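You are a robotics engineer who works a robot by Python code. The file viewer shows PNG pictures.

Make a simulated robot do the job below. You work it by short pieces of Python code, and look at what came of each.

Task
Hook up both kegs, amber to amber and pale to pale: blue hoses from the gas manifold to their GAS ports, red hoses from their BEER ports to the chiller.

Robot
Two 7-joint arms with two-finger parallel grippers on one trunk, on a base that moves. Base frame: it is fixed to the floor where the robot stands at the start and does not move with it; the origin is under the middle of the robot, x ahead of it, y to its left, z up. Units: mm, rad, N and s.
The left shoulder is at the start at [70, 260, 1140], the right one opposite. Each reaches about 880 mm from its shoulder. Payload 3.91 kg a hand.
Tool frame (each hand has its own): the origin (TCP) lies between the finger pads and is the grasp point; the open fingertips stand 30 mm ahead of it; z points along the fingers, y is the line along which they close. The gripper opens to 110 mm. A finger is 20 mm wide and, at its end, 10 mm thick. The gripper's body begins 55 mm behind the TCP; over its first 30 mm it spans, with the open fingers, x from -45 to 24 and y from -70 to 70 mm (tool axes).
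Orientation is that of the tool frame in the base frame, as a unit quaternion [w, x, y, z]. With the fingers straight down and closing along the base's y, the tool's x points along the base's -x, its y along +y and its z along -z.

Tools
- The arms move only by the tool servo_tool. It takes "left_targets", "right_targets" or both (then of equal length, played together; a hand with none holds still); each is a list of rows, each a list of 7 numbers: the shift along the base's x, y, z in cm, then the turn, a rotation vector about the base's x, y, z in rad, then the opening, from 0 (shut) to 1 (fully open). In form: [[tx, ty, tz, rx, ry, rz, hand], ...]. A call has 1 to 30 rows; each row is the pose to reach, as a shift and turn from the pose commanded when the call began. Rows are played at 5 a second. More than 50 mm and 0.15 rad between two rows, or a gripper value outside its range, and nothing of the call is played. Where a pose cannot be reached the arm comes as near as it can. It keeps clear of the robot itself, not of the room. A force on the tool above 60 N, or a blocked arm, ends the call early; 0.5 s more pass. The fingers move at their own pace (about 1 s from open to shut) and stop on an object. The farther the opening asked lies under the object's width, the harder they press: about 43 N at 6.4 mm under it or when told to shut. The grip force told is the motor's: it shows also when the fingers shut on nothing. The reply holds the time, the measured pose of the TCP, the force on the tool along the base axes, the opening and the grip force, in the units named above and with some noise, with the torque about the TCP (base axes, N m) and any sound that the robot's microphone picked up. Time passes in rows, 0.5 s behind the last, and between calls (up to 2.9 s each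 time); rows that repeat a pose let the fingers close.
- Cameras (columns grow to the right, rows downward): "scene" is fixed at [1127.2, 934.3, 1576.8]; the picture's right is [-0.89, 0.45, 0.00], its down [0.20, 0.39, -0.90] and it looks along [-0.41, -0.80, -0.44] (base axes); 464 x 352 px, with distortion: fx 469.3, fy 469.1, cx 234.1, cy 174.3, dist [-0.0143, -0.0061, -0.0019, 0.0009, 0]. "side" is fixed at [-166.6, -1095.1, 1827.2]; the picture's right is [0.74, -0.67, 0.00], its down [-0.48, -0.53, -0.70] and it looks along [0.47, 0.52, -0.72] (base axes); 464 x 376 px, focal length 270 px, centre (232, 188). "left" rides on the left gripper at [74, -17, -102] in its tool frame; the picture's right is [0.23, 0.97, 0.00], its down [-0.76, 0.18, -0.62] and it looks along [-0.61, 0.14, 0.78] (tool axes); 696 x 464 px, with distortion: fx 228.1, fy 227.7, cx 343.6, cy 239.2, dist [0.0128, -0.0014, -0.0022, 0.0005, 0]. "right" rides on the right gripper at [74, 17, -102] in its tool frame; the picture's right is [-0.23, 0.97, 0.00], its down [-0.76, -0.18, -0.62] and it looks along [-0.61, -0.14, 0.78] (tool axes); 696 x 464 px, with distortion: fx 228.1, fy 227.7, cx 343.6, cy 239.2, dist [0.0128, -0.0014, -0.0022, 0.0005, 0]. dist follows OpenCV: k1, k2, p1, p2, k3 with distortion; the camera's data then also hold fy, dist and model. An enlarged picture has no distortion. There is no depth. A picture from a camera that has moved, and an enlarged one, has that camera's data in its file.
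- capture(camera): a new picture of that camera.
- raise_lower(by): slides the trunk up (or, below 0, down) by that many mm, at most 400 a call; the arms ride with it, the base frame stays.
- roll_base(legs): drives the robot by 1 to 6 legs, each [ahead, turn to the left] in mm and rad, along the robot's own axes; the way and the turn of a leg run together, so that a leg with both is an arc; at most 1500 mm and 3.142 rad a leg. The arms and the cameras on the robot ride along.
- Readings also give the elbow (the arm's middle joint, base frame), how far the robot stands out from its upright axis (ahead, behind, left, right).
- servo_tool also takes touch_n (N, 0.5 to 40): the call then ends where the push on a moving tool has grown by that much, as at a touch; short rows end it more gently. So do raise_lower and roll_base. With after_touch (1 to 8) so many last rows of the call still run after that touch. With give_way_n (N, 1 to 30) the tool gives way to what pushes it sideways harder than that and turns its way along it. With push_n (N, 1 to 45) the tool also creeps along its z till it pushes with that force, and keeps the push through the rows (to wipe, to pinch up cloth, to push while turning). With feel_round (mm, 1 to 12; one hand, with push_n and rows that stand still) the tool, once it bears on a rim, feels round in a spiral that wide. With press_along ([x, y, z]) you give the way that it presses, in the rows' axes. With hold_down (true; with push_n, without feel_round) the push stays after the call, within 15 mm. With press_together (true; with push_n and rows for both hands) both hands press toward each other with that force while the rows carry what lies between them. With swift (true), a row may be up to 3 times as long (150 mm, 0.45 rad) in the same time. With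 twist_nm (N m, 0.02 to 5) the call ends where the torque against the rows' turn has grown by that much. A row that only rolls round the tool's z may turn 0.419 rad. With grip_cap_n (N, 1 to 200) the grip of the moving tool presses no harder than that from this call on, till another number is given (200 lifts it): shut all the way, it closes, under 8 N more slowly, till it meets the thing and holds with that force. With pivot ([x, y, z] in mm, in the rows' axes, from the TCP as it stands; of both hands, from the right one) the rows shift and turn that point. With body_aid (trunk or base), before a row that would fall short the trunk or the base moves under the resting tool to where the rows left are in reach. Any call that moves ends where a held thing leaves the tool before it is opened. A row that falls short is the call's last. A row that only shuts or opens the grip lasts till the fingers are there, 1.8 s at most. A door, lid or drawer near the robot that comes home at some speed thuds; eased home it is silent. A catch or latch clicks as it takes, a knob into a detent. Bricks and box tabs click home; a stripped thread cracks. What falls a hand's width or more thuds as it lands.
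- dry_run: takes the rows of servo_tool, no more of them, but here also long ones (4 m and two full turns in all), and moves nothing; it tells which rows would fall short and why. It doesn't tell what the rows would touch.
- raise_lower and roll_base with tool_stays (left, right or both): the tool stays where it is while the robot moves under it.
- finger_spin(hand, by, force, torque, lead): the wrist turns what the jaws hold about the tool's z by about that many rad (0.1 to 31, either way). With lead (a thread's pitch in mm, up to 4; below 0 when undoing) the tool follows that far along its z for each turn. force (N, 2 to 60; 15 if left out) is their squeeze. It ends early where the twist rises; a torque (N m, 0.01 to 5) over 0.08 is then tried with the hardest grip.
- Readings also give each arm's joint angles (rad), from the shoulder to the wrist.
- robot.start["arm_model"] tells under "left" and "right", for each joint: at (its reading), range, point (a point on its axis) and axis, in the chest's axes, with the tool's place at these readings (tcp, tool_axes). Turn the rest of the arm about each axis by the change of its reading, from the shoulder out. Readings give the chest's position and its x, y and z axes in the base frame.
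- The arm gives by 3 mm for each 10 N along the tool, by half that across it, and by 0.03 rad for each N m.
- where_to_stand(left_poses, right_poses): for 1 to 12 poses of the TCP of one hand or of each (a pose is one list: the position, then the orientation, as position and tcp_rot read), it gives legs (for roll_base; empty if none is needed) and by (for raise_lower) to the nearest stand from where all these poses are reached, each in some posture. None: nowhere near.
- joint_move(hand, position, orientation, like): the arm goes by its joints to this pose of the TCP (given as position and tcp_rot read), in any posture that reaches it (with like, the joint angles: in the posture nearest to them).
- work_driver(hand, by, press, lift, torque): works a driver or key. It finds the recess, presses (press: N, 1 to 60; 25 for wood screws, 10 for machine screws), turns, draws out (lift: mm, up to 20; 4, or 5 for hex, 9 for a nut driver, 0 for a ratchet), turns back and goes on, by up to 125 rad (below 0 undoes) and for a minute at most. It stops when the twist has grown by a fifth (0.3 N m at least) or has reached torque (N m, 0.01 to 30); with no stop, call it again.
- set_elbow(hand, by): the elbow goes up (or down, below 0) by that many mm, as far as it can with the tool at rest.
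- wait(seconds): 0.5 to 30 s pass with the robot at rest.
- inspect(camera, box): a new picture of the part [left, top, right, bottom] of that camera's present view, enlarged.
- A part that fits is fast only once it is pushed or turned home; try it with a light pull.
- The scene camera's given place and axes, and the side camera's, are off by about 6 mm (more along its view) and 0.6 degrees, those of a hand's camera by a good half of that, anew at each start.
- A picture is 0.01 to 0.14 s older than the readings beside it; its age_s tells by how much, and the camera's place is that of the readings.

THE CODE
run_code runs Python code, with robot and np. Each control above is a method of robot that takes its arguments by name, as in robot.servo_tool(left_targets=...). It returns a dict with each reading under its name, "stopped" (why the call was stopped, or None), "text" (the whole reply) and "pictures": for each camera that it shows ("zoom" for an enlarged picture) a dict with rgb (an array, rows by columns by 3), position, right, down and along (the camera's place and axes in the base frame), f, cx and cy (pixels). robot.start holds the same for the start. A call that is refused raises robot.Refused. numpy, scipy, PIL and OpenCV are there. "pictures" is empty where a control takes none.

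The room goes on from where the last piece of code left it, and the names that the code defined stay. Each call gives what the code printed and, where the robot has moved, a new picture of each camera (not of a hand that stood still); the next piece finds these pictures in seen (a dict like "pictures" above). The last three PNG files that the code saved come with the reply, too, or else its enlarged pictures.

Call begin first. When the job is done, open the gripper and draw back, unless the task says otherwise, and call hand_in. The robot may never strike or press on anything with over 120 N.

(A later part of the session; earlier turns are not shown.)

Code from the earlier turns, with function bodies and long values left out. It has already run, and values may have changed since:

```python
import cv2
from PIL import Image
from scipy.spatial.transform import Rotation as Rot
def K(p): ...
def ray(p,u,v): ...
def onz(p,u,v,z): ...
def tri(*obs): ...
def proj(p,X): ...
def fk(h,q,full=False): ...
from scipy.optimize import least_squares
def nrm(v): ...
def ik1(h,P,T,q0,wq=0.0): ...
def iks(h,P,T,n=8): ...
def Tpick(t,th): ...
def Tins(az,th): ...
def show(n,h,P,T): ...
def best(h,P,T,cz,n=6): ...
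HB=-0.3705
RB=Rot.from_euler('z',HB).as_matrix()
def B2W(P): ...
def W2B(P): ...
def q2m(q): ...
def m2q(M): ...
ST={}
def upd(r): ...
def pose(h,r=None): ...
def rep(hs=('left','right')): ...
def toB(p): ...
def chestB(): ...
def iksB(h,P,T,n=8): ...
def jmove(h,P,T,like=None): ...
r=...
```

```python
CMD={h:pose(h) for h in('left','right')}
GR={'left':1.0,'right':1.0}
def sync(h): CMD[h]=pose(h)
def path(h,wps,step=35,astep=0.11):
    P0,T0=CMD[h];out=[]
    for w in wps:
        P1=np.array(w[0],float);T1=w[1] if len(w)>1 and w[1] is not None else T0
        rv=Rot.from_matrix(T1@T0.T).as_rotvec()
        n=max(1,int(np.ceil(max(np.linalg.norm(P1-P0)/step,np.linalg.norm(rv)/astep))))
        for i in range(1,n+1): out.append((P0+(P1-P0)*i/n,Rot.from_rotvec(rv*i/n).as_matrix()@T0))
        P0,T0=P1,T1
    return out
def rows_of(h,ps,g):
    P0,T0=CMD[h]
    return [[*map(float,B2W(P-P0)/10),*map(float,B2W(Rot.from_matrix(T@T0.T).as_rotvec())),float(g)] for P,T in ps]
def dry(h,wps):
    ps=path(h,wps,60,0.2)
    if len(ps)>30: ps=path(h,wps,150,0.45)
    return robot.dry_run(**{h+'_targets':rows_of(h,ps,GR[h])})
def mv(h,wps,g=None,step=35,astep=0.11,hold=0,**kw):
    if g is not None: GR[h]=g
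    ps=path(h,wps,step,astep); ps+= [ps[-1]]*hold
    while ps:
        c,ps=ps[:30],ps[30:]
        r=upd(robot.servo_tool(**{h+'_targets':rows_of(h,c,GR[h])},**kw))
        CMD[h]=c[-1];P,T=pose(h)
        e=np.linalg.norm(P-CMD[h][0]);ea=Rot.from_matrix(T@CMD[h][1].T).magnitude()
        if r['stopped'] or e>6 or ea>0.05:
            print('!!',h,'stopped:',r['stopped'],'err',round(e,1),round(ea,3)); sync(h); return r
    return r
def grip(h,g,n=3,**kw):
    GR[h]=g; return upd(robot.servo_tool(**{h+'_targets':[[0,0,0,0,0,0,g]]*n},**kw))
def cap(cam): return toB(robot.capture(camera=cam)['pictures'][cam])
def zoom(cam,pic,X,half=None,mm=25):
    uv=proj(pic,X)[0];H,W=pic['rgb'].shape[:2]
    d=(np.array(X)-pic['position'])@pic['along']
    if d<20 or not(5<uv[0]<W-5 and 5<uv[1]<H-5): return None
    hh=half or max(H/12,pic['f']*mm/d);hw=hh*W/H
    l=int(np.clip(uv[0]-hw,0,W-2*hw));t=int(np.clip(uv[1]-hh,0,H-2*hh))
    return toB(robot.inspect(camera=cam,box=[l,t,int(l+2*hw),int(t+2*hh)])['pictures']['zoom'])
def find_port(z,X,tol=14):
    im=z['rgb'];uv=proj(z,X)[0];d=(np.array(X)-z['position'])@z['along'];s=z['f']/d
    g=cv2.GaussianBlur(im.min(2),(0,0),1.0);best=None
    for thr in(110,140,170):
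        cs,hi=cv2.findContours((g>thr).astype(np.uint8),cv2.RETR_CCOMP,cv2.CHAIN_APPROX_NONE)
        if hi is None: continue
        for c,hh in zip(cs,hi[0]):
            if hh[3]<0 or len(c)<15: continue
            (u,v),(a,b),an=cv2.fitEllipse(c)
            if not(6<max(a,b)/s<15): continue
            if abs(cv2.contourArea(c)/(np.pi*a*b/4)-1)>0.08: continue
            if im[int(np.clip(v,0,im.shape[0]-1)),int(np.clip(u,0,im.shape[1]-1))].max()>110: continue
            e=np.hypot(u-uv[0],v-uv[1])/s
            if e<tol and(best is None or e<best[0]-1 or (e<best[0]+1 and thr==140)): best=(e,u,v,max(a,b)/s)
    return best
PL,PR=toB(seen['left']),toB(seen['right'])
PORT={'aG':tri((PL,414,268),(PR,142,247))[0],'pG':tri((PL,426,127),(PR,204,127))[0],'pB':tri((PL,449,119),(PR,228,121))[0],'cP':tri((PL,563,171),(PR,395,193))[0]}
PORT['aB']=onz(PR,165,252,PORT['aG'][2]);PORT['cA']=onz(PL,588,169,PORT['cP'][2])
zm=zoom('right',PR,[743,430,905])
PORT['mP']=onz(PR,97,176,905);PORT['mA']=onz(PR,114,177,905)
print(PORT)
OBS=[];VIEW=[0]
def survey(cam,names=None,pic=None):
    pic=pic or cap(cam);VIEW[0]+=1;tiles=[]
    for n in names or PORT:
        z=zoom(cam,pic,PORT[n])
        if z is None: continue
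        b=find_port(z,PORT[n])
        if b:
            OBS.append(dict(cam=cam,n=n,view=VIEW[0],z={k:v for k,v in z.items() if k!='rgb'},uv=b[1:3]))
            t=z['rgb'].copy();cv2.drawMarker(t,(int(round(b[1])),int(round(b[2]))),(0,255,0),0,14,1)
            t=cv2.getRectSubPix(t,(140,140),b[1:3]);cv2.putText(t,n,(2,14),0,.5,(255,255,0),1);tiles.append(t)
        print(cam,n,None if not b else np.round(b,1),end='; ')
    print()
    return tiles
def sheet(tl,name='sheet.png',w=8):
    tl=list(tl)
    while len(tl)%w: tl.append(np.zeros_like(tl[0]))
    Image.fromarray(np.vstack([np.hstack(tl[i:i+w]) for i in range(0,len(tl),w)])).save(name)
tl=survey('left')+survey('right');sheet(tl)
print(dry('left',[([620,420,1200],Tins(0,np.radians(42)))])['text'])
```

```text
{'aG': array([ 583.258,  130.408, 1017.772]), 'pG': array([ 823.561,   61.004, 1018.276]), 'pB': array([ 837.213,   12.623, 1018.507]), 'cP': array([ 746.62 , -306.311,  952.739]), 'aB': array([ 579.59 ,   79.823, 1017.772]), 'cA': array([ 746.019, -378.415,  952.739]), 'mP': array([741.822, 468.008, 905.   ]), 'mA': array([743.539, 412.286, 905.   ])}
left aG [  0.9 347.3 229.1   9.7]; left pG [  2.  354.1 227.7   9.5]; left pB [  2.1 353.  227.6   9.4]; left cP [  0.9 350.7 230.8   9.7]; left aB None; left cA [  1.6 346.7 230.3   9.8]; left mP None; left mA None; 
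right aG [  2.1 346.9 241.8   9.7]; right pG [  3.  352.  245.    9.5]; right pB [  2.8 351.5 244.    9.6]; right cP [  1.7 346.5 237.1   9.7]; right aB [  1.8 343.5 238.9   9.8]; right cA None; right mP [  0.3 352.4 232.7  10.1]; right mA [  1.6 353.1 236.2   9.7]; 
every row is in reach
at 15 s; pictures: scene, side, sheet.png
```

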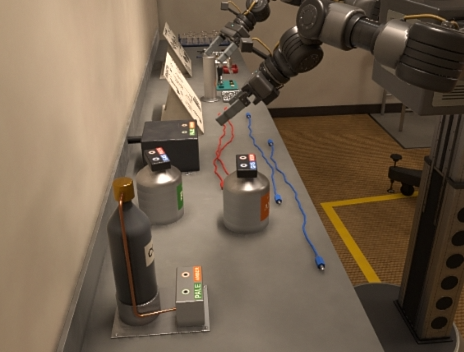

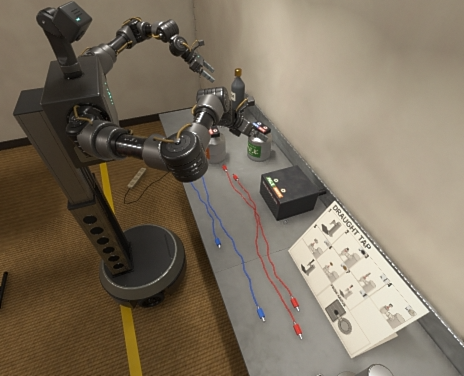

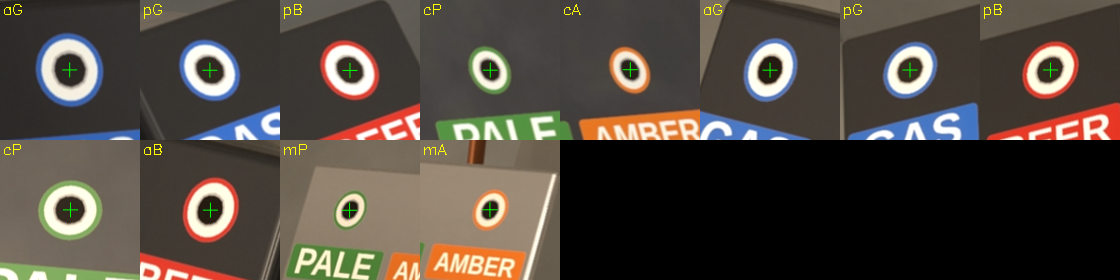

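```python
d2r=np.radians
tl=[]
VL=[([660,400,1130],0.0,30),([600,180,1150],-0.9,35),([720,130,1150],-0.5,25),([640,250,1150],-0.2,55)]
for P,az,t in VL:
    w=[(P,Tins(az,d2r(t)))];d=dry('left',w)['text']
    if 'every row' not in d: print('skip',P,d);continue
    mv('left',w,hold=2);tl+=survey('left')
mv('left',[([620,380,1200],Tins(-0.3,d2r(35)))])
VR=[([680,-330,1090],0.0,30),([580,-30,1150],0.9,35),([720,-50,1150],0.5,25),([640,-230,1130],0.1,55),([660,-250,1150],0.7,30)]
for P,az,t in VR:
    w=[(P,Tins(az,d2r(t)))];d=dry('right',w)['text']
    if 'every row' not in d: print('skip',P,d);continue
    mv('right',w,hold=2);tl+=survey('right')
sheet(tl,w=10);rep()
```

```text
left aG None; left pG [  1.4 355.8 231.4  10.3]; left pB [  1.2 357.7 233.9  10.4]; left aB [  1.4 349.3 239.8  11.8]; left mP None; left mA None; 
left aG [  0.3 352.9 232.5   9.7]; left pG [  2.2 349.4 221.4   9.9]; left pB [  2.5 350.6 218.9   9.8]; left cP [  3.2 357.  225.9   9.7]; left aB [  0.4 352.5 233.8   9.7]; left cA [  2.4 356.8 225.9   9.7]; left mP None; left mA [ 12.2 296.5 253.5  12.2]; 
left aG None; left pG [  1.  348.4 231.2   9.4]; left pB [  1.4 345.3 232.3   9.5]; left cP [  0.7 348.3 237.4  10.1]; left aB None; left cA [  2.5 344.4 234.9  10.4]; left mA [ 12.4 283.3 233.7  14.1]; 
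left aG [  1.  350.3 231.9   9.5]; left pG [  3.6 357.2 218.   10.2]; left pB [  3.9 356.4 210.9  10. ]; left cP [  3.1 504.7 230.6   9.7]; left aB None; left mP None; left mA None; 
right pG [  3.2 317.7 244.1  10.5]; right pB [  2.8 361.5 242.6  10.2]; right cP [  0.2 350.9 235.4   9.4]; right cA [  3.7 330.4 232.1   9.5]; 
right aG [  0.4 349.3 229.3   9.4]; right pG [  3.7 335.6 243.1  10. ]; right pB [  4.5 331.8 243.3  10.1]; right cP [  9.6 544.4 208.7  12.7]; right aB [  1.4 351.2 226.7   9.2]; right mP [  0.7 352.7 232.    9.7]; right mA [  2.1 346.4 234.7   9.6]; 
right aG None; right pG [  2.  346.2 226.1   9.4]; right pB [  3.1 339.3 224.2   9.3]; right cP [ 11.7 295.5 190.2  13.3]; right aB None; right mP [  5.1 352.1 224.2  10.6]; right mA [  3.5 354.  222.9  10.3]; 
right aG [  2.5 359.4 236.    9.3]; right pG [  3.7 366.3 243.6   9.6]; right pB [  3.2 360.5 246.4   9.7]; right cP [  1.1 346.2 235.9  10. ]; right aB [  1.4 356.6 233.1   9.4]; right cA [  5.1 325.1 232.5  10.3]; right mA [  5.2 102.1 237.5   9.9]; 
right aG [  2.5 361.  234.5  10.2]; right pG [  1.7 354.1 234.2   9.4]; right pB [  1.1 355.3 235.    9.3]; right cP [  2.6 350.  222.   10.2]; right aB [  2.4 356.9 230.8   9.9]; right cA None; right mP [  6.1 361.3 232.6  10. ]; right mA [  5.4 360.7 238.8   9.9]; 
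left P [ 620.4  379.8 1200.8] z [ 0.786 -0.233 -0.573] x [ 0.547 -0.17   0.82 ] F [ 0.4 -0.4  0.3] gap 109.9 grip 0.1 q [ 1.52  1.2  -1.49  1.95 -0.7  -0.37 -1.3 ] elb [ 234.  602. 1345.]
right P [ 660.8 -251.1 1151.7] z [ 0.666  0.556 -0.497] x [0.383 0.316 0.868] F [ 0.2 -0.  -0.6] gap 110.0 grip 0.0 q [ 1.35  0.96 -1.47  1.76 -0.45 -0.15 -1.65] elb [ 308. -553. 1303.]
t 33.5 stopped None base [-0.3, 1.8, -0.369] chest [-0.1, 0.9, 1353.5]
at 34 s; pictures: scene, right, left, side, sheet.png
```

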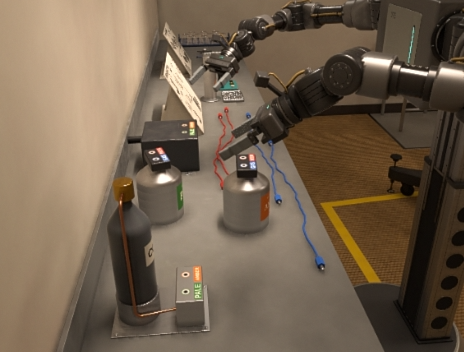

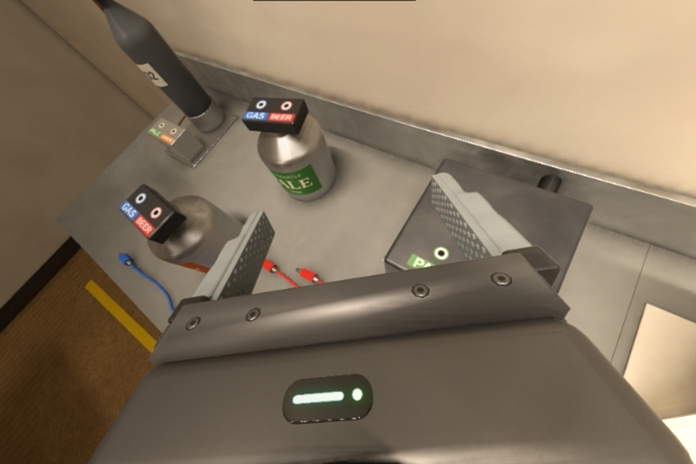

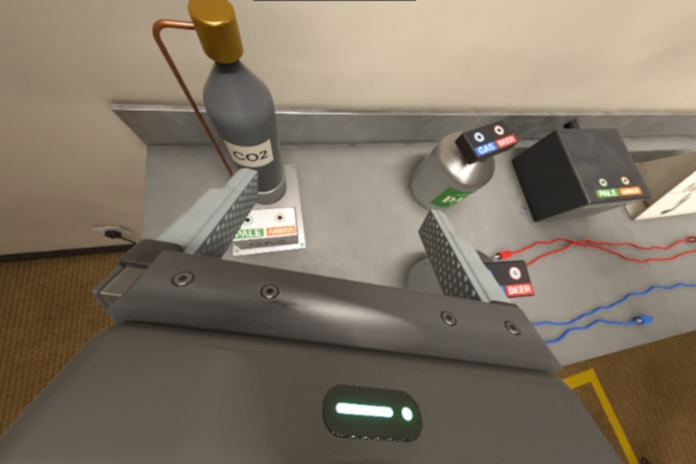

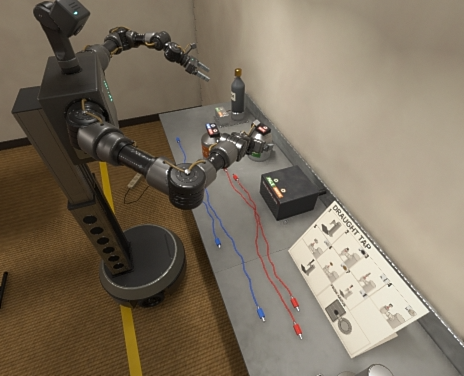

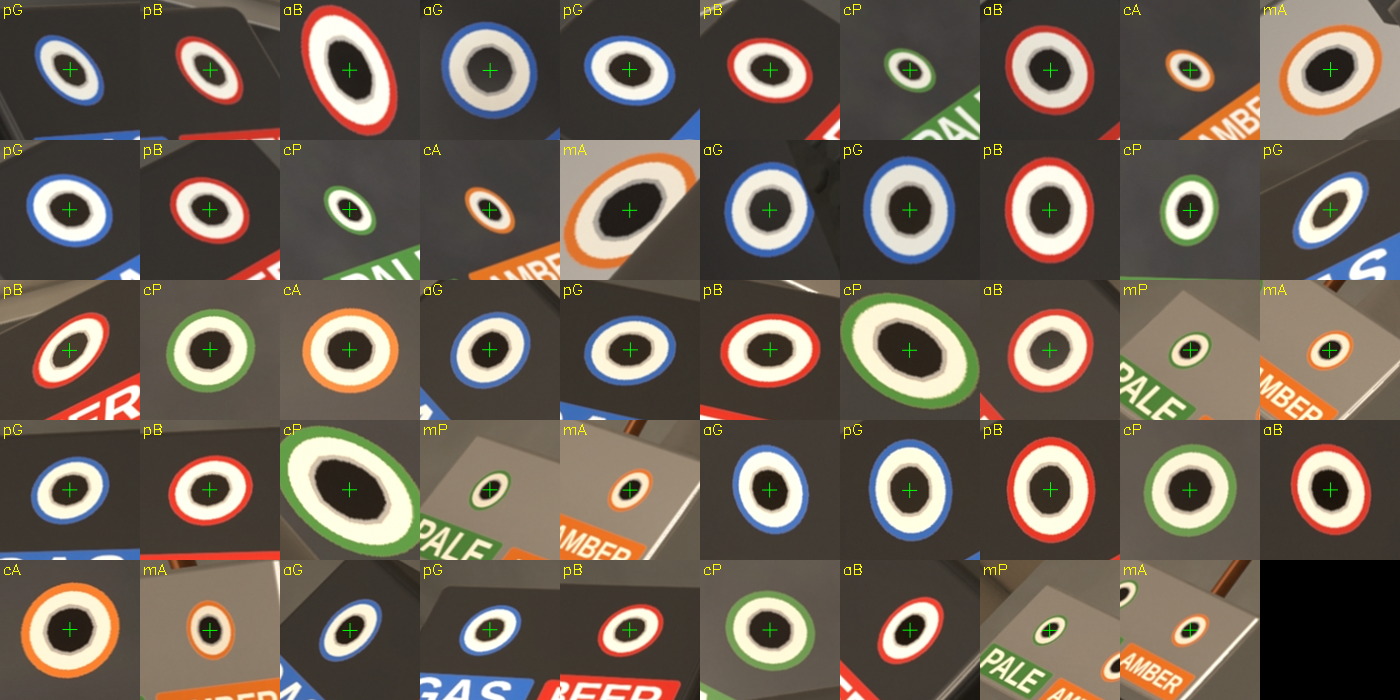

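```python
CAL={'left':np.zeros(6),'right':np.zeros(6)}
def corr(p,c):
    A=np.c_[p['right'],p['down'],p['along']];p=dict(p)
    p['position']=p['position']+A@c[:3];A=A@Rot.from_rotvec(c[3:6]/1000).as_matrix()
    p['right'],p['down'],p['along']=A.T;return p
survey('left',['mP','mA','pG','pB','cP','cA'])
def fit(OBS,verbose=True):
    names=list(PORT)
    def res(x,raw=False):
        out=[]
        for o in OBS:
            c=x[:6] if o['cam']=='left' else x[6:12];p=corr(o['z'],c);X=x[12+3*names.index(o['n']):][:3]
            oo,r=ray(p,*o['uv']);v=X-oo;e=v-r*(v@r)
            out.append(e if raw else e/np.hypot(0.5,0.0015*np.linalg.norm(v)))
        if raw: return np.array(out)
        return np.r_[np.ravel(out),x[:12]/np.array([3,3,3,6,6,6]*2)]
    s=least_squares(res,np.r_[CAL['left'],CAL['right'],np.ravel([PORT[n] for n in names])],loss='soft_l1',f_scale=1.5)
    e=np.linalg.norm(res(s.x,True),axis=1);sd=np.sqrt(np.diag(np.linalg.inv(s.jac.T@s.jac)))
    CAL['left'],CAL['right']=s.x[:6],s.x[6:12]
    for i,n in enumerate(names): PORT[n]=s.x[12+3*i:15+3*i]
    if verbose:
        print('rms',np.sqrt((e**2).mean()),e.round(1));print(CAL,sd[:12])
        for i,n in enumerate(names): print(n,PORT[n].round(1),sd[12+3*i:15+3*i].round(1))
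fit(OBS)
print([(o['view'],o['z']['position'].round(1)) for o in OBS[:12]])
```

```text
left mP None; left mA None; left pG [  4.2 361.5 226.3   9.8]; left pB [  4.4 360.9 227.1   9.8]; left cP [  6.7 367.  234.5  10.7]; left cA [  5.8 367.7 230.7  10.5]; 
rms 0.9859330315885021 [0.5 0.8 0.9 1.2 1.7 1.9 0.8 0.7 1.4 1.8 1.5 1.1 0.7 0.6 0.3 0.3 0.3 0.3 0.6 0.4 0.3 0.3 0.8 0.8 0.6 1.1 1.2 0.5 0.6 0.5 0.1 0.6 0.5 0.6 0.4 0.4 0.6 0.7 0.8
 0.2 0.7 0.2 1.4 1.4 1.5 0.8 1.6 0.6 0.4 0.5 0.9 0.3 0.9 0.8 0.3 0.8 0.8 0.8 0.6 0.2 0.9 1.2 1.3 2.8 2.5]
{'left': array([-0.091,  0.502,  1.018, -4.492, -5.061, -6.67 ]), 'right': array([-2.433,  1.232, -3.369,  3.848,  2.122, -0.293])} [0.863 0.922 0.921 2.042 1.716 1.306 0.769 0.888 0.853 1.905 1.364 1.238]
aG [ 582.7  133.2 1018. ] [0.6 0.6 0.9]
pG [ 823.4   64.6 1018.2] [0.7 0.7 0.9]
pB [ 837.6   16.9 1018.1] [0.7 0.7 0.9]
cP [ 748.9 -304.7  949.2] [0.8 0.7 1.1]
aB [ 579.2   83.2 1018.2] [0.6 0.7 0.9]
cA [ 749.  -374.7  949.5] [0.9 1.  1.4]
mP [748.3 491.9 893.8] [1.7 6.9 4.4]
mA [747.1 429.7 896.1] [1.  1.9 1.9]
[(1, array([ 601.7,  303.7, 1362.4])), (1, array([ 601.7,  303.7, 1362.4])), (1, array([ 601.7,  303.7, 1362.4])), (1, array([ 601.7,  303.7, 1362.4])), (1, array([ 601.7,  303.7, 1362.4])), (2, array([ 598.4, -304.5, 1363.9])), (2, array([ 598.4, -304.5, 1363.9])), (2, array([ 598.4, -304.5, 1363.9])), (2, array([ 598.4, -304.5, 1363.9])), (2, array([ 598.4, -304.5, 1363.9])), (2, array([ 598.4, -304.5, 1363.9])), (2, array([ 598.4, -304.5, 1363.9]))]
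at 34 s; pictures: 136_zoom.png, 137_zoom.png, 138_zoom.png
```

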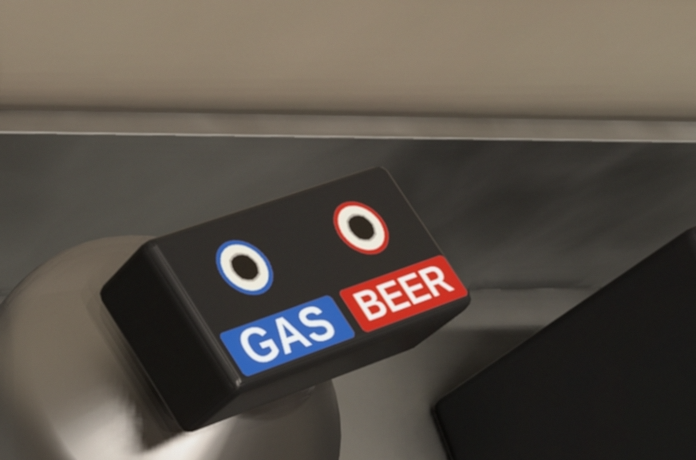

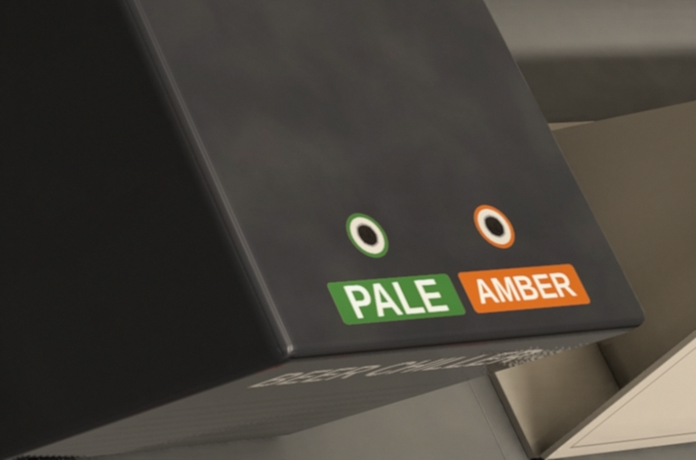

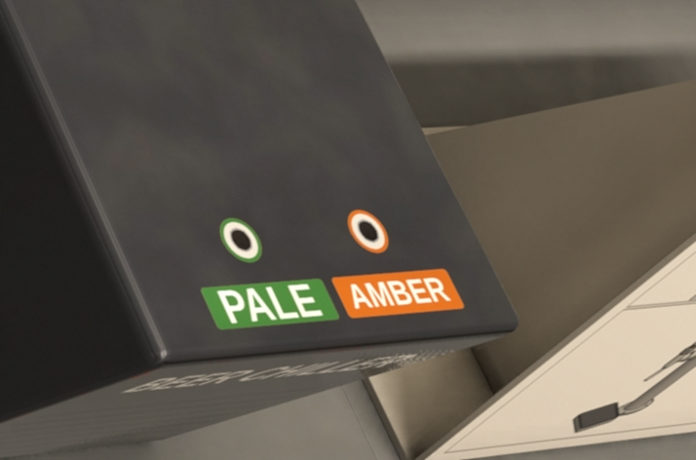

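```python
tl=[]
for P,az,t in [([670,460,1030],0.0,25),([690,490,980],-0.6,15),([680,420,980],0.3,15)]:
    w=[(P,Tins(az,d2r(t)))];d=dry('left',w)['text']
    if 'every row' not in d: print('skip',P,d);continue
    mv('left',w,hold=2);tl+=survey('left',['mP','mA','pG','pB'])
fit(OBS);sheet(tl);rep()
```

```text
left mP [  6.6 382.8 230.   10.3]; left mA [  2.8 360.  225.1   9.8]; 
left mP [  6.4 379.7 207.1  10. ]; left mA [  2.1 353.7 219.6   9.7]; left pG None; left pB None; 
left mP [  5.  380.  232.3  10.3]; left mA [  1.9 358.  224.2  10. ]; 
rms 0.9628149590268195 [0.6 0.8 0.9 1.3 1.8 1.9 0.8 0.7 1.5 1.7 1.4 1.2 0.7 0.6 0.3 0.3 0.4 0.4 0.7 0.3 0.3 0.1 0.7 0.7 0.6 1.1 1.2 0.6 0.7 0.6 0.  0.6 0.5 0.6 0.5 0.3 0.6 0.7 0.7
 0.2 0.3 0.3 1.4 1.4 1.5 1.3 1.4 0.6 0.3 0.4 0.9 0.3 1.  0.9 0.4 0.9 0.9 0.9 0.7 0.6 0.9 1.3 1.3 2.7 2.4 0.6 0.6 0.4 0.4 0.3 0.2]
{'left': array([ 0.205,  0.193,  1.037, -4.576, -5.1  , -6.005]), 'right': array([-2.176,  1.22 , -3.479,  3.554,  2.305,  0.349])} [0.669 0.832 0.805 1.888 1.37  1.177 0.741 0.831 0.831 1.683 1.282 1.057]
aG [ 582.9  132.8 1018. ] [0.5 0.6 0.9]
pG [ 823.5   64.2 1018.2] [0.6 0.6 0.8]
pB [ 837.7   16.4 1018.1] [0.6 0.6 0.8]
cP [ 748.7 -305.1  949.2] [0.7 0.7 1.1]
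aB [ 579.3   82.9 1018.2] [0.5 0.6 0.9]
cA [ 748.8 -375.1  949.5] [0.9 0.9 1.4]
mP [747.7 487.2 896. ] [0.7 0.6 1.1]
mA [747.5 429.4 896. ] [0.6 0.6 1. ]
left P [679.4 421.2 979.8] z [ 0.922  0.286 -0.262] x [0.251 0.077 0.965] F [-0.3  0.1 -0.5] gap 109.9 grip 0.0 q [ 0.83  0.81 -1.54  1.44  0.66 -0.83 -1.9 ] elb [ 276.  512. 1165.]
right P [ 661.  -250.9 1151.5] z [ 0.667  0.554 -0.498] x [0.385 0.317 0.867] F [0.4 0.3 0.2] gap 110.0 grip 0.1 q [ 1.35  0.96 -1.47  1.76 -0.45 -0.15 -1.64] elb [ 307. -553. 1300.]
t 39.6 stopped None base [-0.3, 1.8, -0.369] chest [-0.1, 0.7, 1350.6]
at 40 s; pictures: scene, left, side, sheet.png
```

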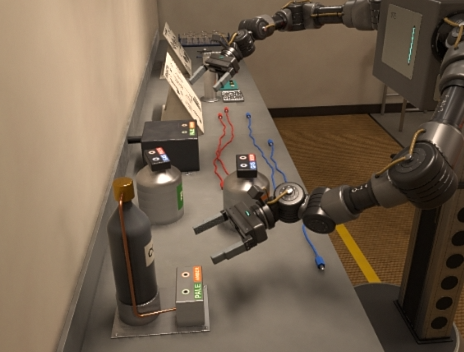

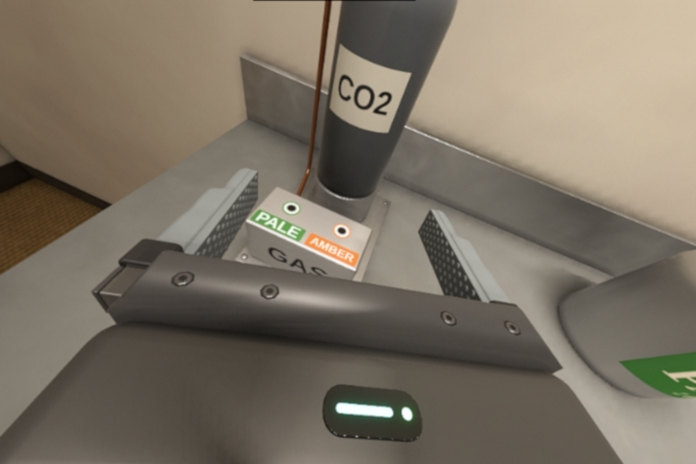

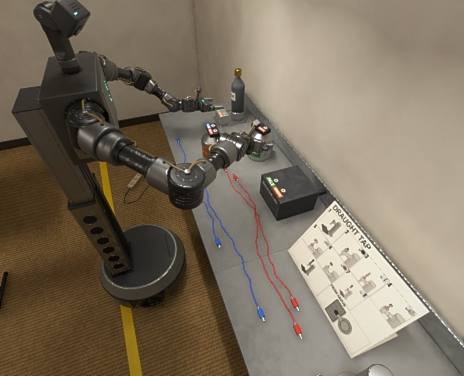

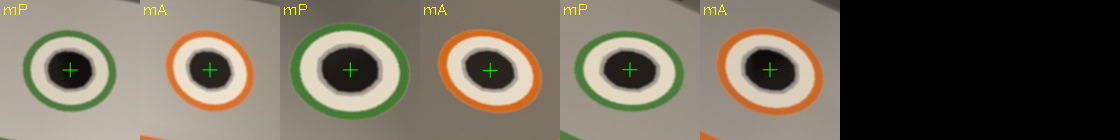

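```python
def cc(cam,p=None):
    p=toB(seen[cam]) if p is None else p
    return corr(p,CAL[cam]) if cam in CAL else p
TH=d2r(15)
w=[([620,400,1060],Tins(-0.5,d2r(25))),([480,360,1060],Tins(-1.2,d2r(60))),([410,330,980],Tpick([0,1,0],TH))]
print(dry('left',w)['text'])
print(dry('left',w+[([410,330,850],None)])['text'])
print([(q.round(2),round(m,2)) for q,m,_ in iksB('left',[410,330,850],Tpick([0,1,0],TH),12)])
```

```text
every row is in reach
every row is in reach
[(array([ 1.25,  0.61, -2.03,  1.77, -1.24, -0.48, -1.92]), np.float64(0.22)), (array([ 0.03,  0.23, -0.15,  1.85, -0.09, -1.89,  1.79]), np.float64(0.12)), (array([ 0.08,  0.38, -0.43,  1.84,  0.44, -1.9 ,  1.56]), np.float64(0.11))]
at 40 s; pictures: scene, side
```

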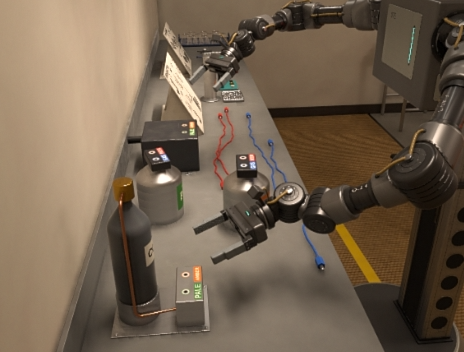

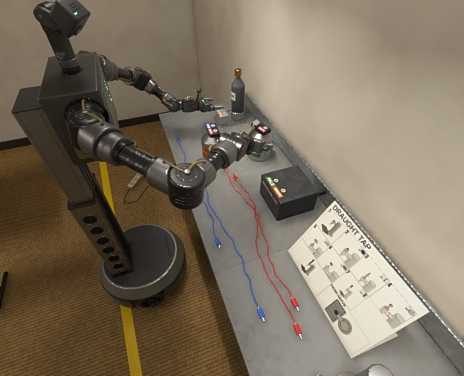

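```python
mv('left',w[:2],hold=2)
p1=cap('left');z1=zoom('left',p1,[400,330,832],mm=45)
mv('left',w[2:],hold=2)
p2=cap('left');z2=zoom('left',p2,[400,330,832],mm=45)
rep(['left'])
```

```text
left P [410.6 330.3 980.3] z [ 0.009  0.263 -0.965] x [ 0.002 -0.965 -0.263] F [ 0.6  0.7 -0.6] gap 109.9 grip 0.1 q [ 1.59  0.64 -2.12  2.09 -1.36 -0.3  -1.68] elb [ 390.  464. 1349.]
t 46.0 stopped None base [-0.3, 1.8, -0.369] chest [0.4, -2.0, 1359.6]
at 46 s; pictures: scene, left, side, 162_zoom.png, 165_zoom.png
```

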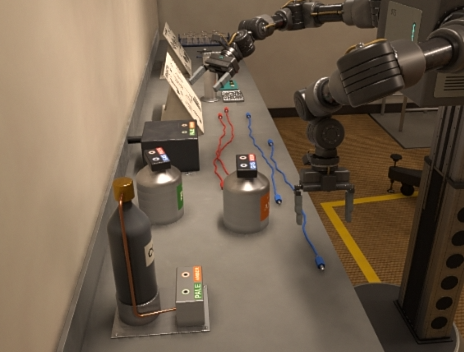

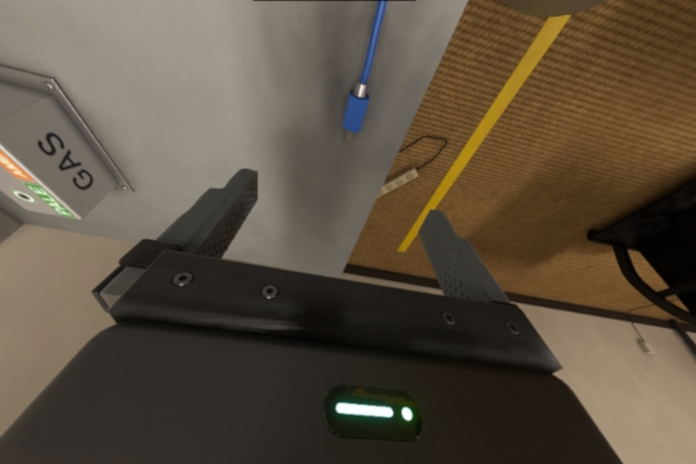

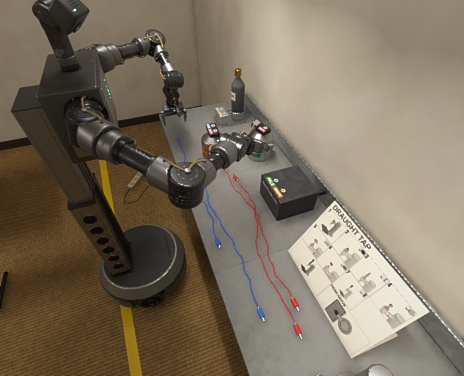

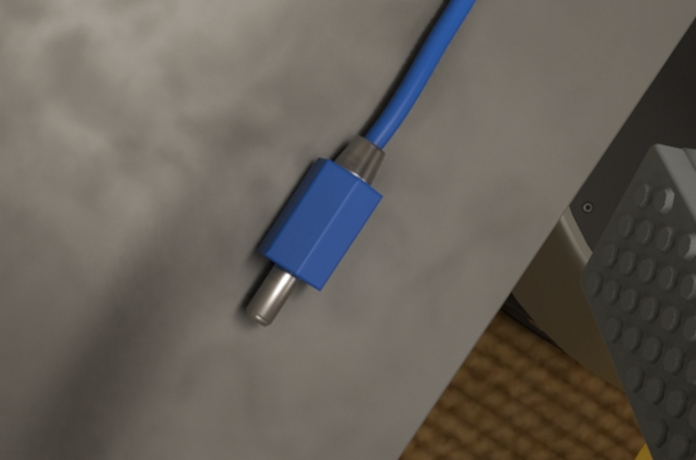

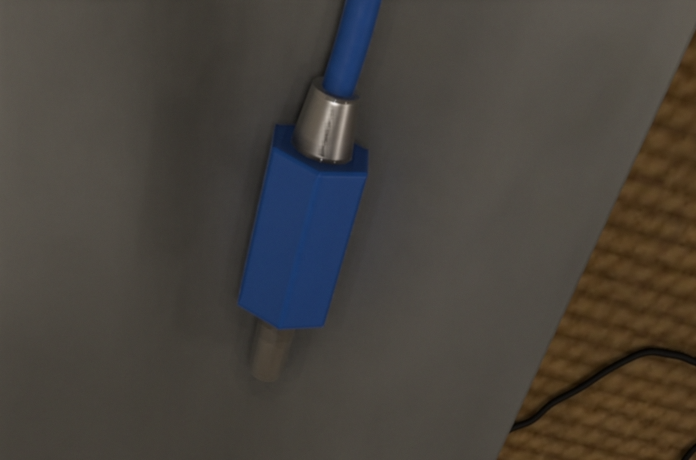

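```python
a,b=cc('left',z1),cc('left',z2)
for n,u,v in [('rearL',(319,159),(273,147)),('rearM',(356,180),(320,171)),('rearR',(382,197),(367,174)),('frontL',(263,256),(238,303)),('frontM',(295,276),(279,329)),('frontR',(320,290),(323,325)),('tip',(258,318),(265,372)),('ferr',(372,143),(338,88))]:
    print(n,tri((a,*u),(b,*v)))
pa=cc('left',p2);
print('plate corner',tri((pa,132,191),(cc('left',PL),263,235)))
```

```text
rearL (array([419.624, 321.371, 832.365]), [0.1, 0.1])
rearM (array([410.218, 320.947, 838.357]), [0.4, 0.4])
rearR (array([401.354, 320.509, 835.567]), [0.7, 0.7])
frontL (array([419.091, 350.303, 834.53 ]), [0.6, 0.6])
frontM (array([410.317, 350.236, 840.315]), [0.5, 0.5])
frontR (array([401.436, 349.661, 835.636]), [0.6, 0.6])
tip (array([410.247, 364.797, 831.793]), [0.5, 0.5])
ferr (array([410.289, 309.969, 831.401]), [0.4, 0.4])
plate corner (array([648.937, 405.841, 899.369]), [46.9, 46.9])
at 46 s; pictures: none, as the robot has not moved
```

```python
def grasp_pose(c,t,th,ztcp,back=2.0):
    T=Tpick(t,th);s=(ztcp-c[2])/np.cos(th)
    return np.array(c)-back*nrm(t)-s*T[:,2],T
c1=np.array([410.3,335.6,829.5]);t1=np.array([0,1,0.])
Pg,Tg=grasp_pose(c1,t1,TH,853.5)
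print(Pg)
mv('left',[(Pg+[0,0,25],Tg)],g=0.42,hold=2)
rep(['left'])
p=cap('left');z=zoom('left',p,c1,mm=45)
r=mv('left',[(Pg+[0,0,-8],Tg)],step=2,touch_n=4)
print(r['text'][:200]);rep(['left'])
```

```text
[410.3   327.169 853.5  ]
left P [410.5 328.3 878.6] z [ 0.003  0.257 -0.966] x [-0.002 -0.966 -0.257] F [-0.1 -0.   0.7] gap 45.9 grip 0.1 q [ 1.37  0.58 -2.17  1.84 -1.17 -0.43 -1.85] elb [ 390.  448. 1279.]
t 47.3 stopped None base [-0.3, 1.8, -0.369] chest [0.9, -1.3, 1362.9]
!! left stopped: stopped in row 16 (left hand): the force on the tool changed by as much as was asked; the commanded pose now lies on the row's line, as far along as the tool got err 6.3 0.004
t: 51.1
left_position: [501.3, 156.6, 851.8]
left_tcp_rot: [0.108, -0.559, 0.819, 0.072]
left_contact_force: [0.7, -0.1, -0.2]
left_moment: [-0.02, 0.01, 0.0]
left_finger_gap: 45.9
left_grip_force: 0.
left P [410.6 327.5 851.8] z [ 0.003  0.257 -0.966] x [-0.002 -0.966 -0.257] F [ 0.7  0.2 -0.2] gap 45.9 grip 0.1 q [ 1.33  0.56 -2.21  1.77 -1.11 -0.44 -1.89] elb [ 392.  441. 1262.]
t 51.1 stopped stopped in row 16 (left hand): the force on the tool changed by as much as was asked; the commanded pose now lies on the row's line, as far along as the tool got base [-0.3, 1.8, -0.369] chest [0.3, -0.6, 1358.6]
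at 51 s; pictures: scene, left, side, 169_zoom.png
```

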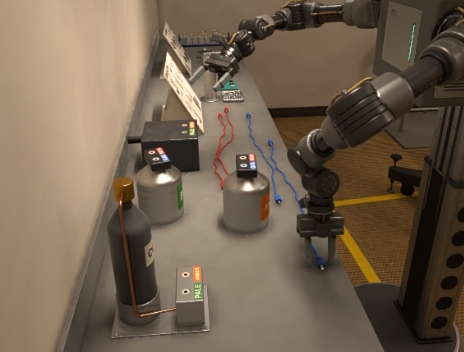

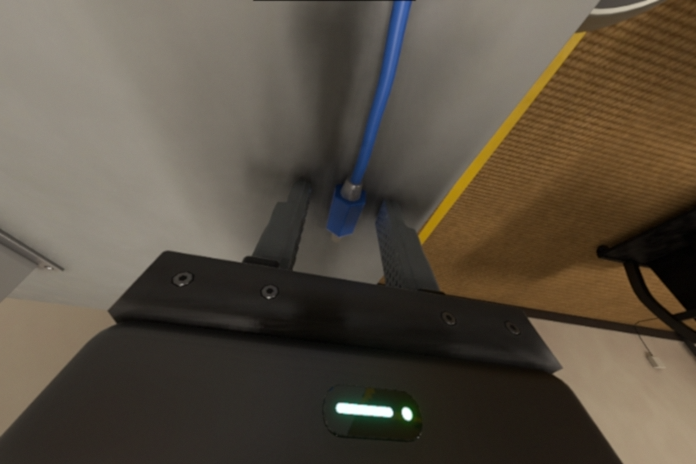

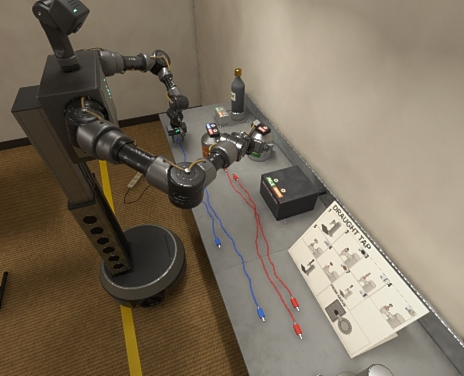

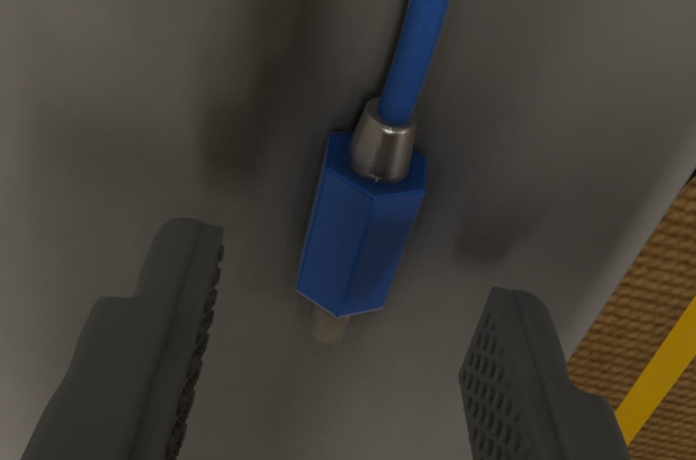

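```python
ZG=852.6
Pg,Tg=grasp_pose(c1,t1,TH,ZG)
mv('left',[(Pg,Tg)],hold=1)
grip('left',0.0,4);rep(['left'])
p=cap('left');zg1=zoom('left',p,c1,mm=35);Pg1=pose('left')
mv('left',[(Pg+[0,0,70],Tg)],step=15,hold=2);rep(['left'])
p=cap('left');zg2=zoom('left',p,c1+[0,0,70],mm=35)
```

```text
left P [408.9 327.1 852.8] z [ 0.005  0.263 -0.965] x [ 0.001 -0.965 -0.263] F [0.2 0.2 1. ] gap 19.4 grip 43.0 q [ 1.33  0.55 -2.21  1.78 -1.12 -0.44 -1.88] elb [ 391.  437. 1259.]
t 52.9 stopped None base [-0.3, 1.8, -0.369] chest [0.3, -0.5, 1358.6]
left P [409.4 327.4 922.1] z [ 0.005  0.263 -0.965] x [ 0.001 -0.965 -0.263] F [ 0.4 -0.7  0.7] gap 19.4 grip 43.2 q [ 1.47  0.6  -2.17  1.96 -1.25 -0.38 -1.75] elb [ 396.  451. 1310.]
t 54.5 stopped None base [-0.3, 1.8, -0.369] chest [0.4, -0.5, 1358.6]
at 54 s; pictures: scene, left, side, 175_zoom.png, 178_zoom.png
```

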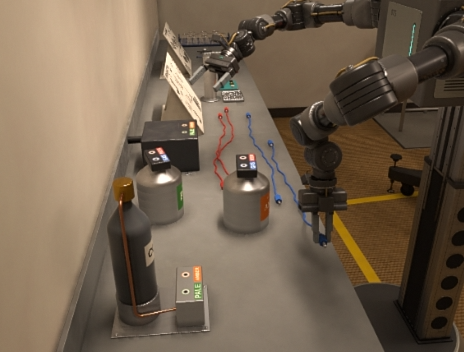

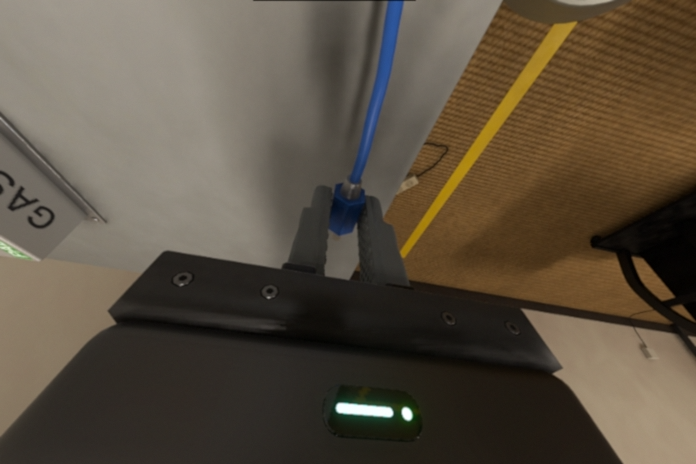

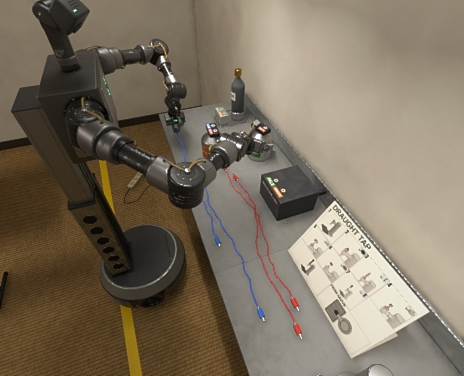

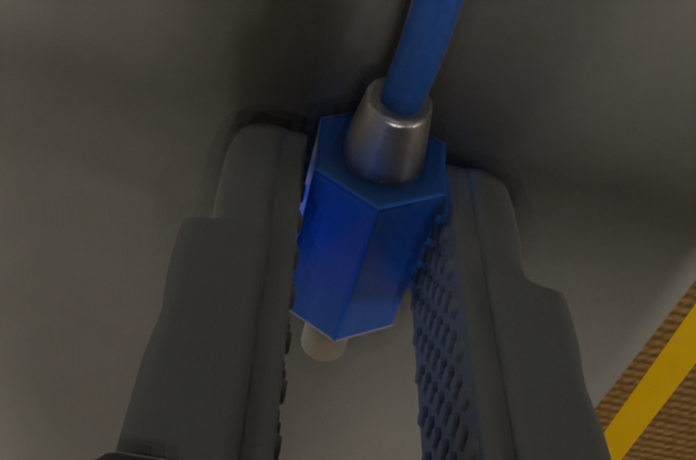

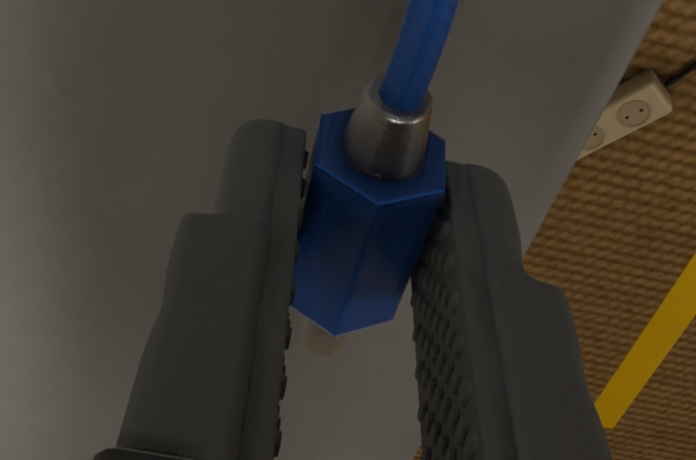

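```python
HELD={}
def set_held(h,c,t,PT):
    P,T=PT;cl=T.T@(np.array(c)-P);cl[1]=0;al=T.T@nrm(t);al[1]=0
    HELD[h]=dict(c=cl,a=nrm(al));print(HELD[h])
set_held('left',[409,335.6,830],t1,Pg1)
w=[([440,345,980],Tg),([500,400,1000],Tins(-1.2,d2r(60))),([600,440,1000],Tins(-0.6,TH))]
print(dry('left',w)['text'])
mv('left',w,step=20,astep=0.08,hold=2);rep(['left'])
```

```text
{'c': array([-2.24 ,  0.   , 24.245]), 'a': array([-0.965,  0.   ,  0.263])}
every row is in reach
left P [599.  441.2 998.6] z [ 0.796 -0.544 -0.264] x [ 0.22  -0.145  0.965] F [ 0.5 -0.5 -0.4] gap 19.4 grip 43.1 q [ 0.9   1.14 -1.7   1.4   0.44  0.33 -1.82] elb [ 212.  591. 1241.]
t 60.5 stopped None base [-0.3, 1.8, -0.369] chest [1.4, -0.5, 1357.6]
at 61 s; pictures: scene, left, side
```

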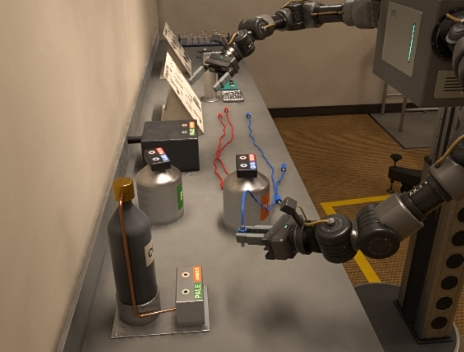

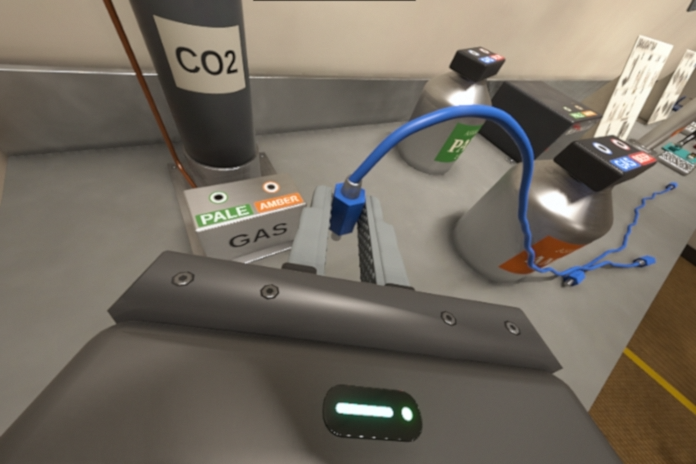

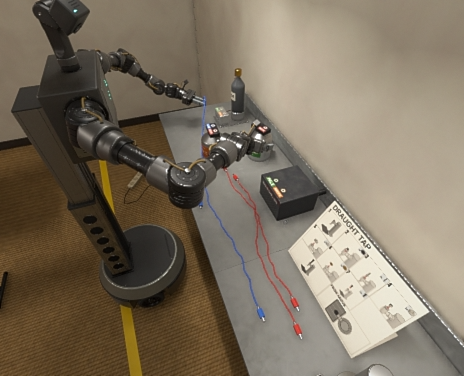

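```python
FO={}
for cam in ['scene','side']:
    pic=cap(cam);ob=[]
    for n in PORT:
        z=zoom(cam,pic,PORT[n]);b=find_port(z,PORT[n],tol=24) if z is not None else None
        print(cam,n,None if b is None else np.round(b,1), None if z is None else proj(z,PORT[n]).round(1))
        if b: ob.append((n,z,b[1:3]))
    FO[cam]=ob
def plug_pts(h):
    P,T=pose(h);c=P+T@HELD[h]['c'];a=T@HELD[h]['a'];return c,a
c,a=plug_pts('left');print(c,a)
zs1=zoom('scene',cap('scene'),c)
zl1=zoom('left',cap('left'),c,mm=35)
Image.fromarray(zs1['rgb']).resize((928,708),Image.BICUBIC).save('a.png');Image.fromarray(zl1['rgb']).save('b.png')
Image.fromarray(robot.inspect(camera='left',box=[500,170,696,300])['pictures']['zoom']['rgb']).save('c.png')
```

```text
scene aG [ 19.5 257.1 147.9   9.4] [[233.8 184. ]]
scene pG [ 18.3 258.2 151.6   9.9] [[236.5 184.2]]
scene pB [ 18.8 258.6 147.7   9.7] [[236.9 180. ]]
scene cP None [[238.3 180.5]]
scene aB [ 13.7 263.1 190.1   9.8] [[235.9 179.4]]
scene cA [ 14.8 261.1 188.5  10.3] [[238.6 180.3]]
scene mP [ 15.2 262.7 149.9  10.1] [[236.8 183.7]]
scene mA [ 15.7 262.6 149.3  10. ] [[237.5 182.7]]
side aG [  6.7 246.4 190.7   9.5] [[239.  190.6]]
side pG None [[233.  195.7]]
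side pB [  7.7 242.4 192.    9.6] [[233.8 190.3]]
side cP [  5.5 241.5 195.5  10.1] [[234.6 193.7]]
side aB [  6.7 242.  191.    9.2] [[234.4 190.8]]
side cA [  5.3 242.  196.8  10.3] [[235.3 194.3]]
side mP [  9.  243.  193.5  10.1] [[234.9 193.3]]
side mA [  9.1 242.1 195.    9.5] [[233.8 194.6]]
[617.799 428.35  990.041] [-0.003 -0.003 -1.   ]
at 61 s; pictures: a.png, b.png, c.png
```

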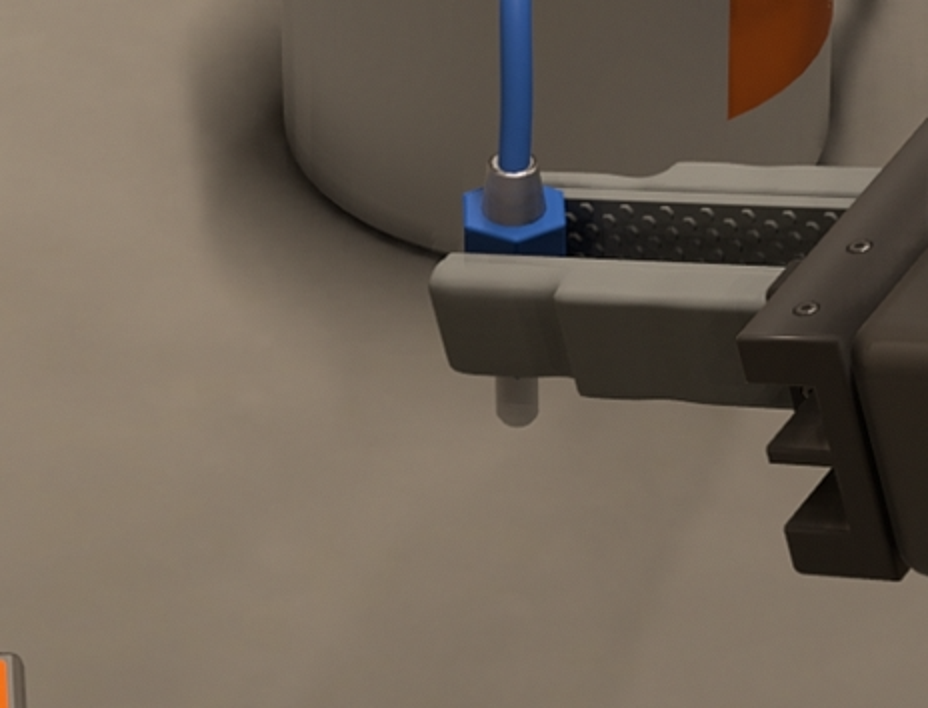

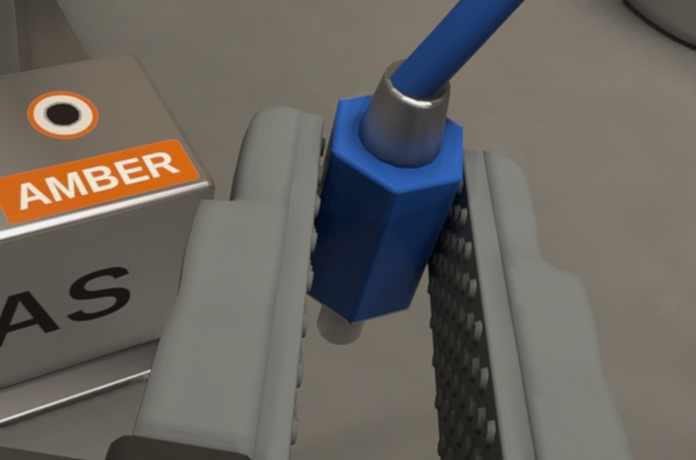

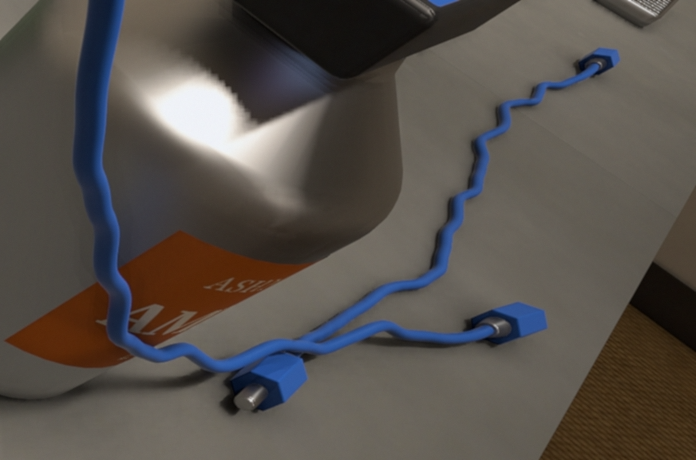

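```python
FO['scene']=[o for o in FO['scene'] if o[0] not in('aB','cA')]+[('cP',o[1],o[2]) for o in FO['scene'] if o[0]=='cA']
for cam in FO:
    def res(c):
        out=[]
        for n,z,uv in FO[cam]:
            oo,r=ray(corr(z,c),*uv);v=PORT[n]-oo;out.append((v-r*(v@r))/0.6)
        return np.r_[np.ravel(out),c/np.array([6,6,10,10,10,10])]
    s=least_squares(res,np.zeros(6));CAL[cam]=s.x;print(cam,s.x,np.linalg.norm(s.fun[:-6].reshape(-1,3),axis=1)*.6)
A_,B_=cc('scene',zs1),cc('left',zl1)
tip=tri((A_,516.5/2,411/2),(B_,339,326));fer=tri((A_,513/2,163/2),(B_,419,82))
print(tip,fer,nrm(tip[0]-fer[0]))
print('pred tip',c+31*a,'ferr',c-26*a)
def overlay(z,pts,name,sc=1):
    im=cv2.resize(z['rgb'],None,fx=sc,fy=sc,interpolation=cv2.INTER_CUBIC)
    for u,v in proj(z,pts): cv2.drawMarker(im,(int(round((u+.5)*sc-.5)),int(round((v+.5)*sc-.5))),(0,255,0),0,10,1)
    if name: Image.fromarray(im).save(name)
    return im
overlay(A_,[c+31*a,c+15*a,c-15*a,c-26*a],'a.png',2);overlay(B_,[c+31*a,c+15*a,c-15*a,c-26*a],'b.png');
```

```text
scene [  2.354   0.895   4.775 -11.89  -10.135   5.59 ] [0.139 0.162 0.167 0.1   0.099 0.248]
side [-0.227  0.135  1.976  0.696 -3.58  -4.803] [0.289 0.456 0.248 0.046 0.083 0.216 0.213]
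(array([617.287, 425.038, 962.109]), [0.3, 0.3]) (array([ 617.858,  425.186, 1016.65 ]), [0.4, 0.4]) [-0.01  -0.003 -1.   ]
pred tip [617.707 428.251 959.042] ferr [ 617.877  428.433 1016.041]
at 61 s; pictures: a.png, b.png
```

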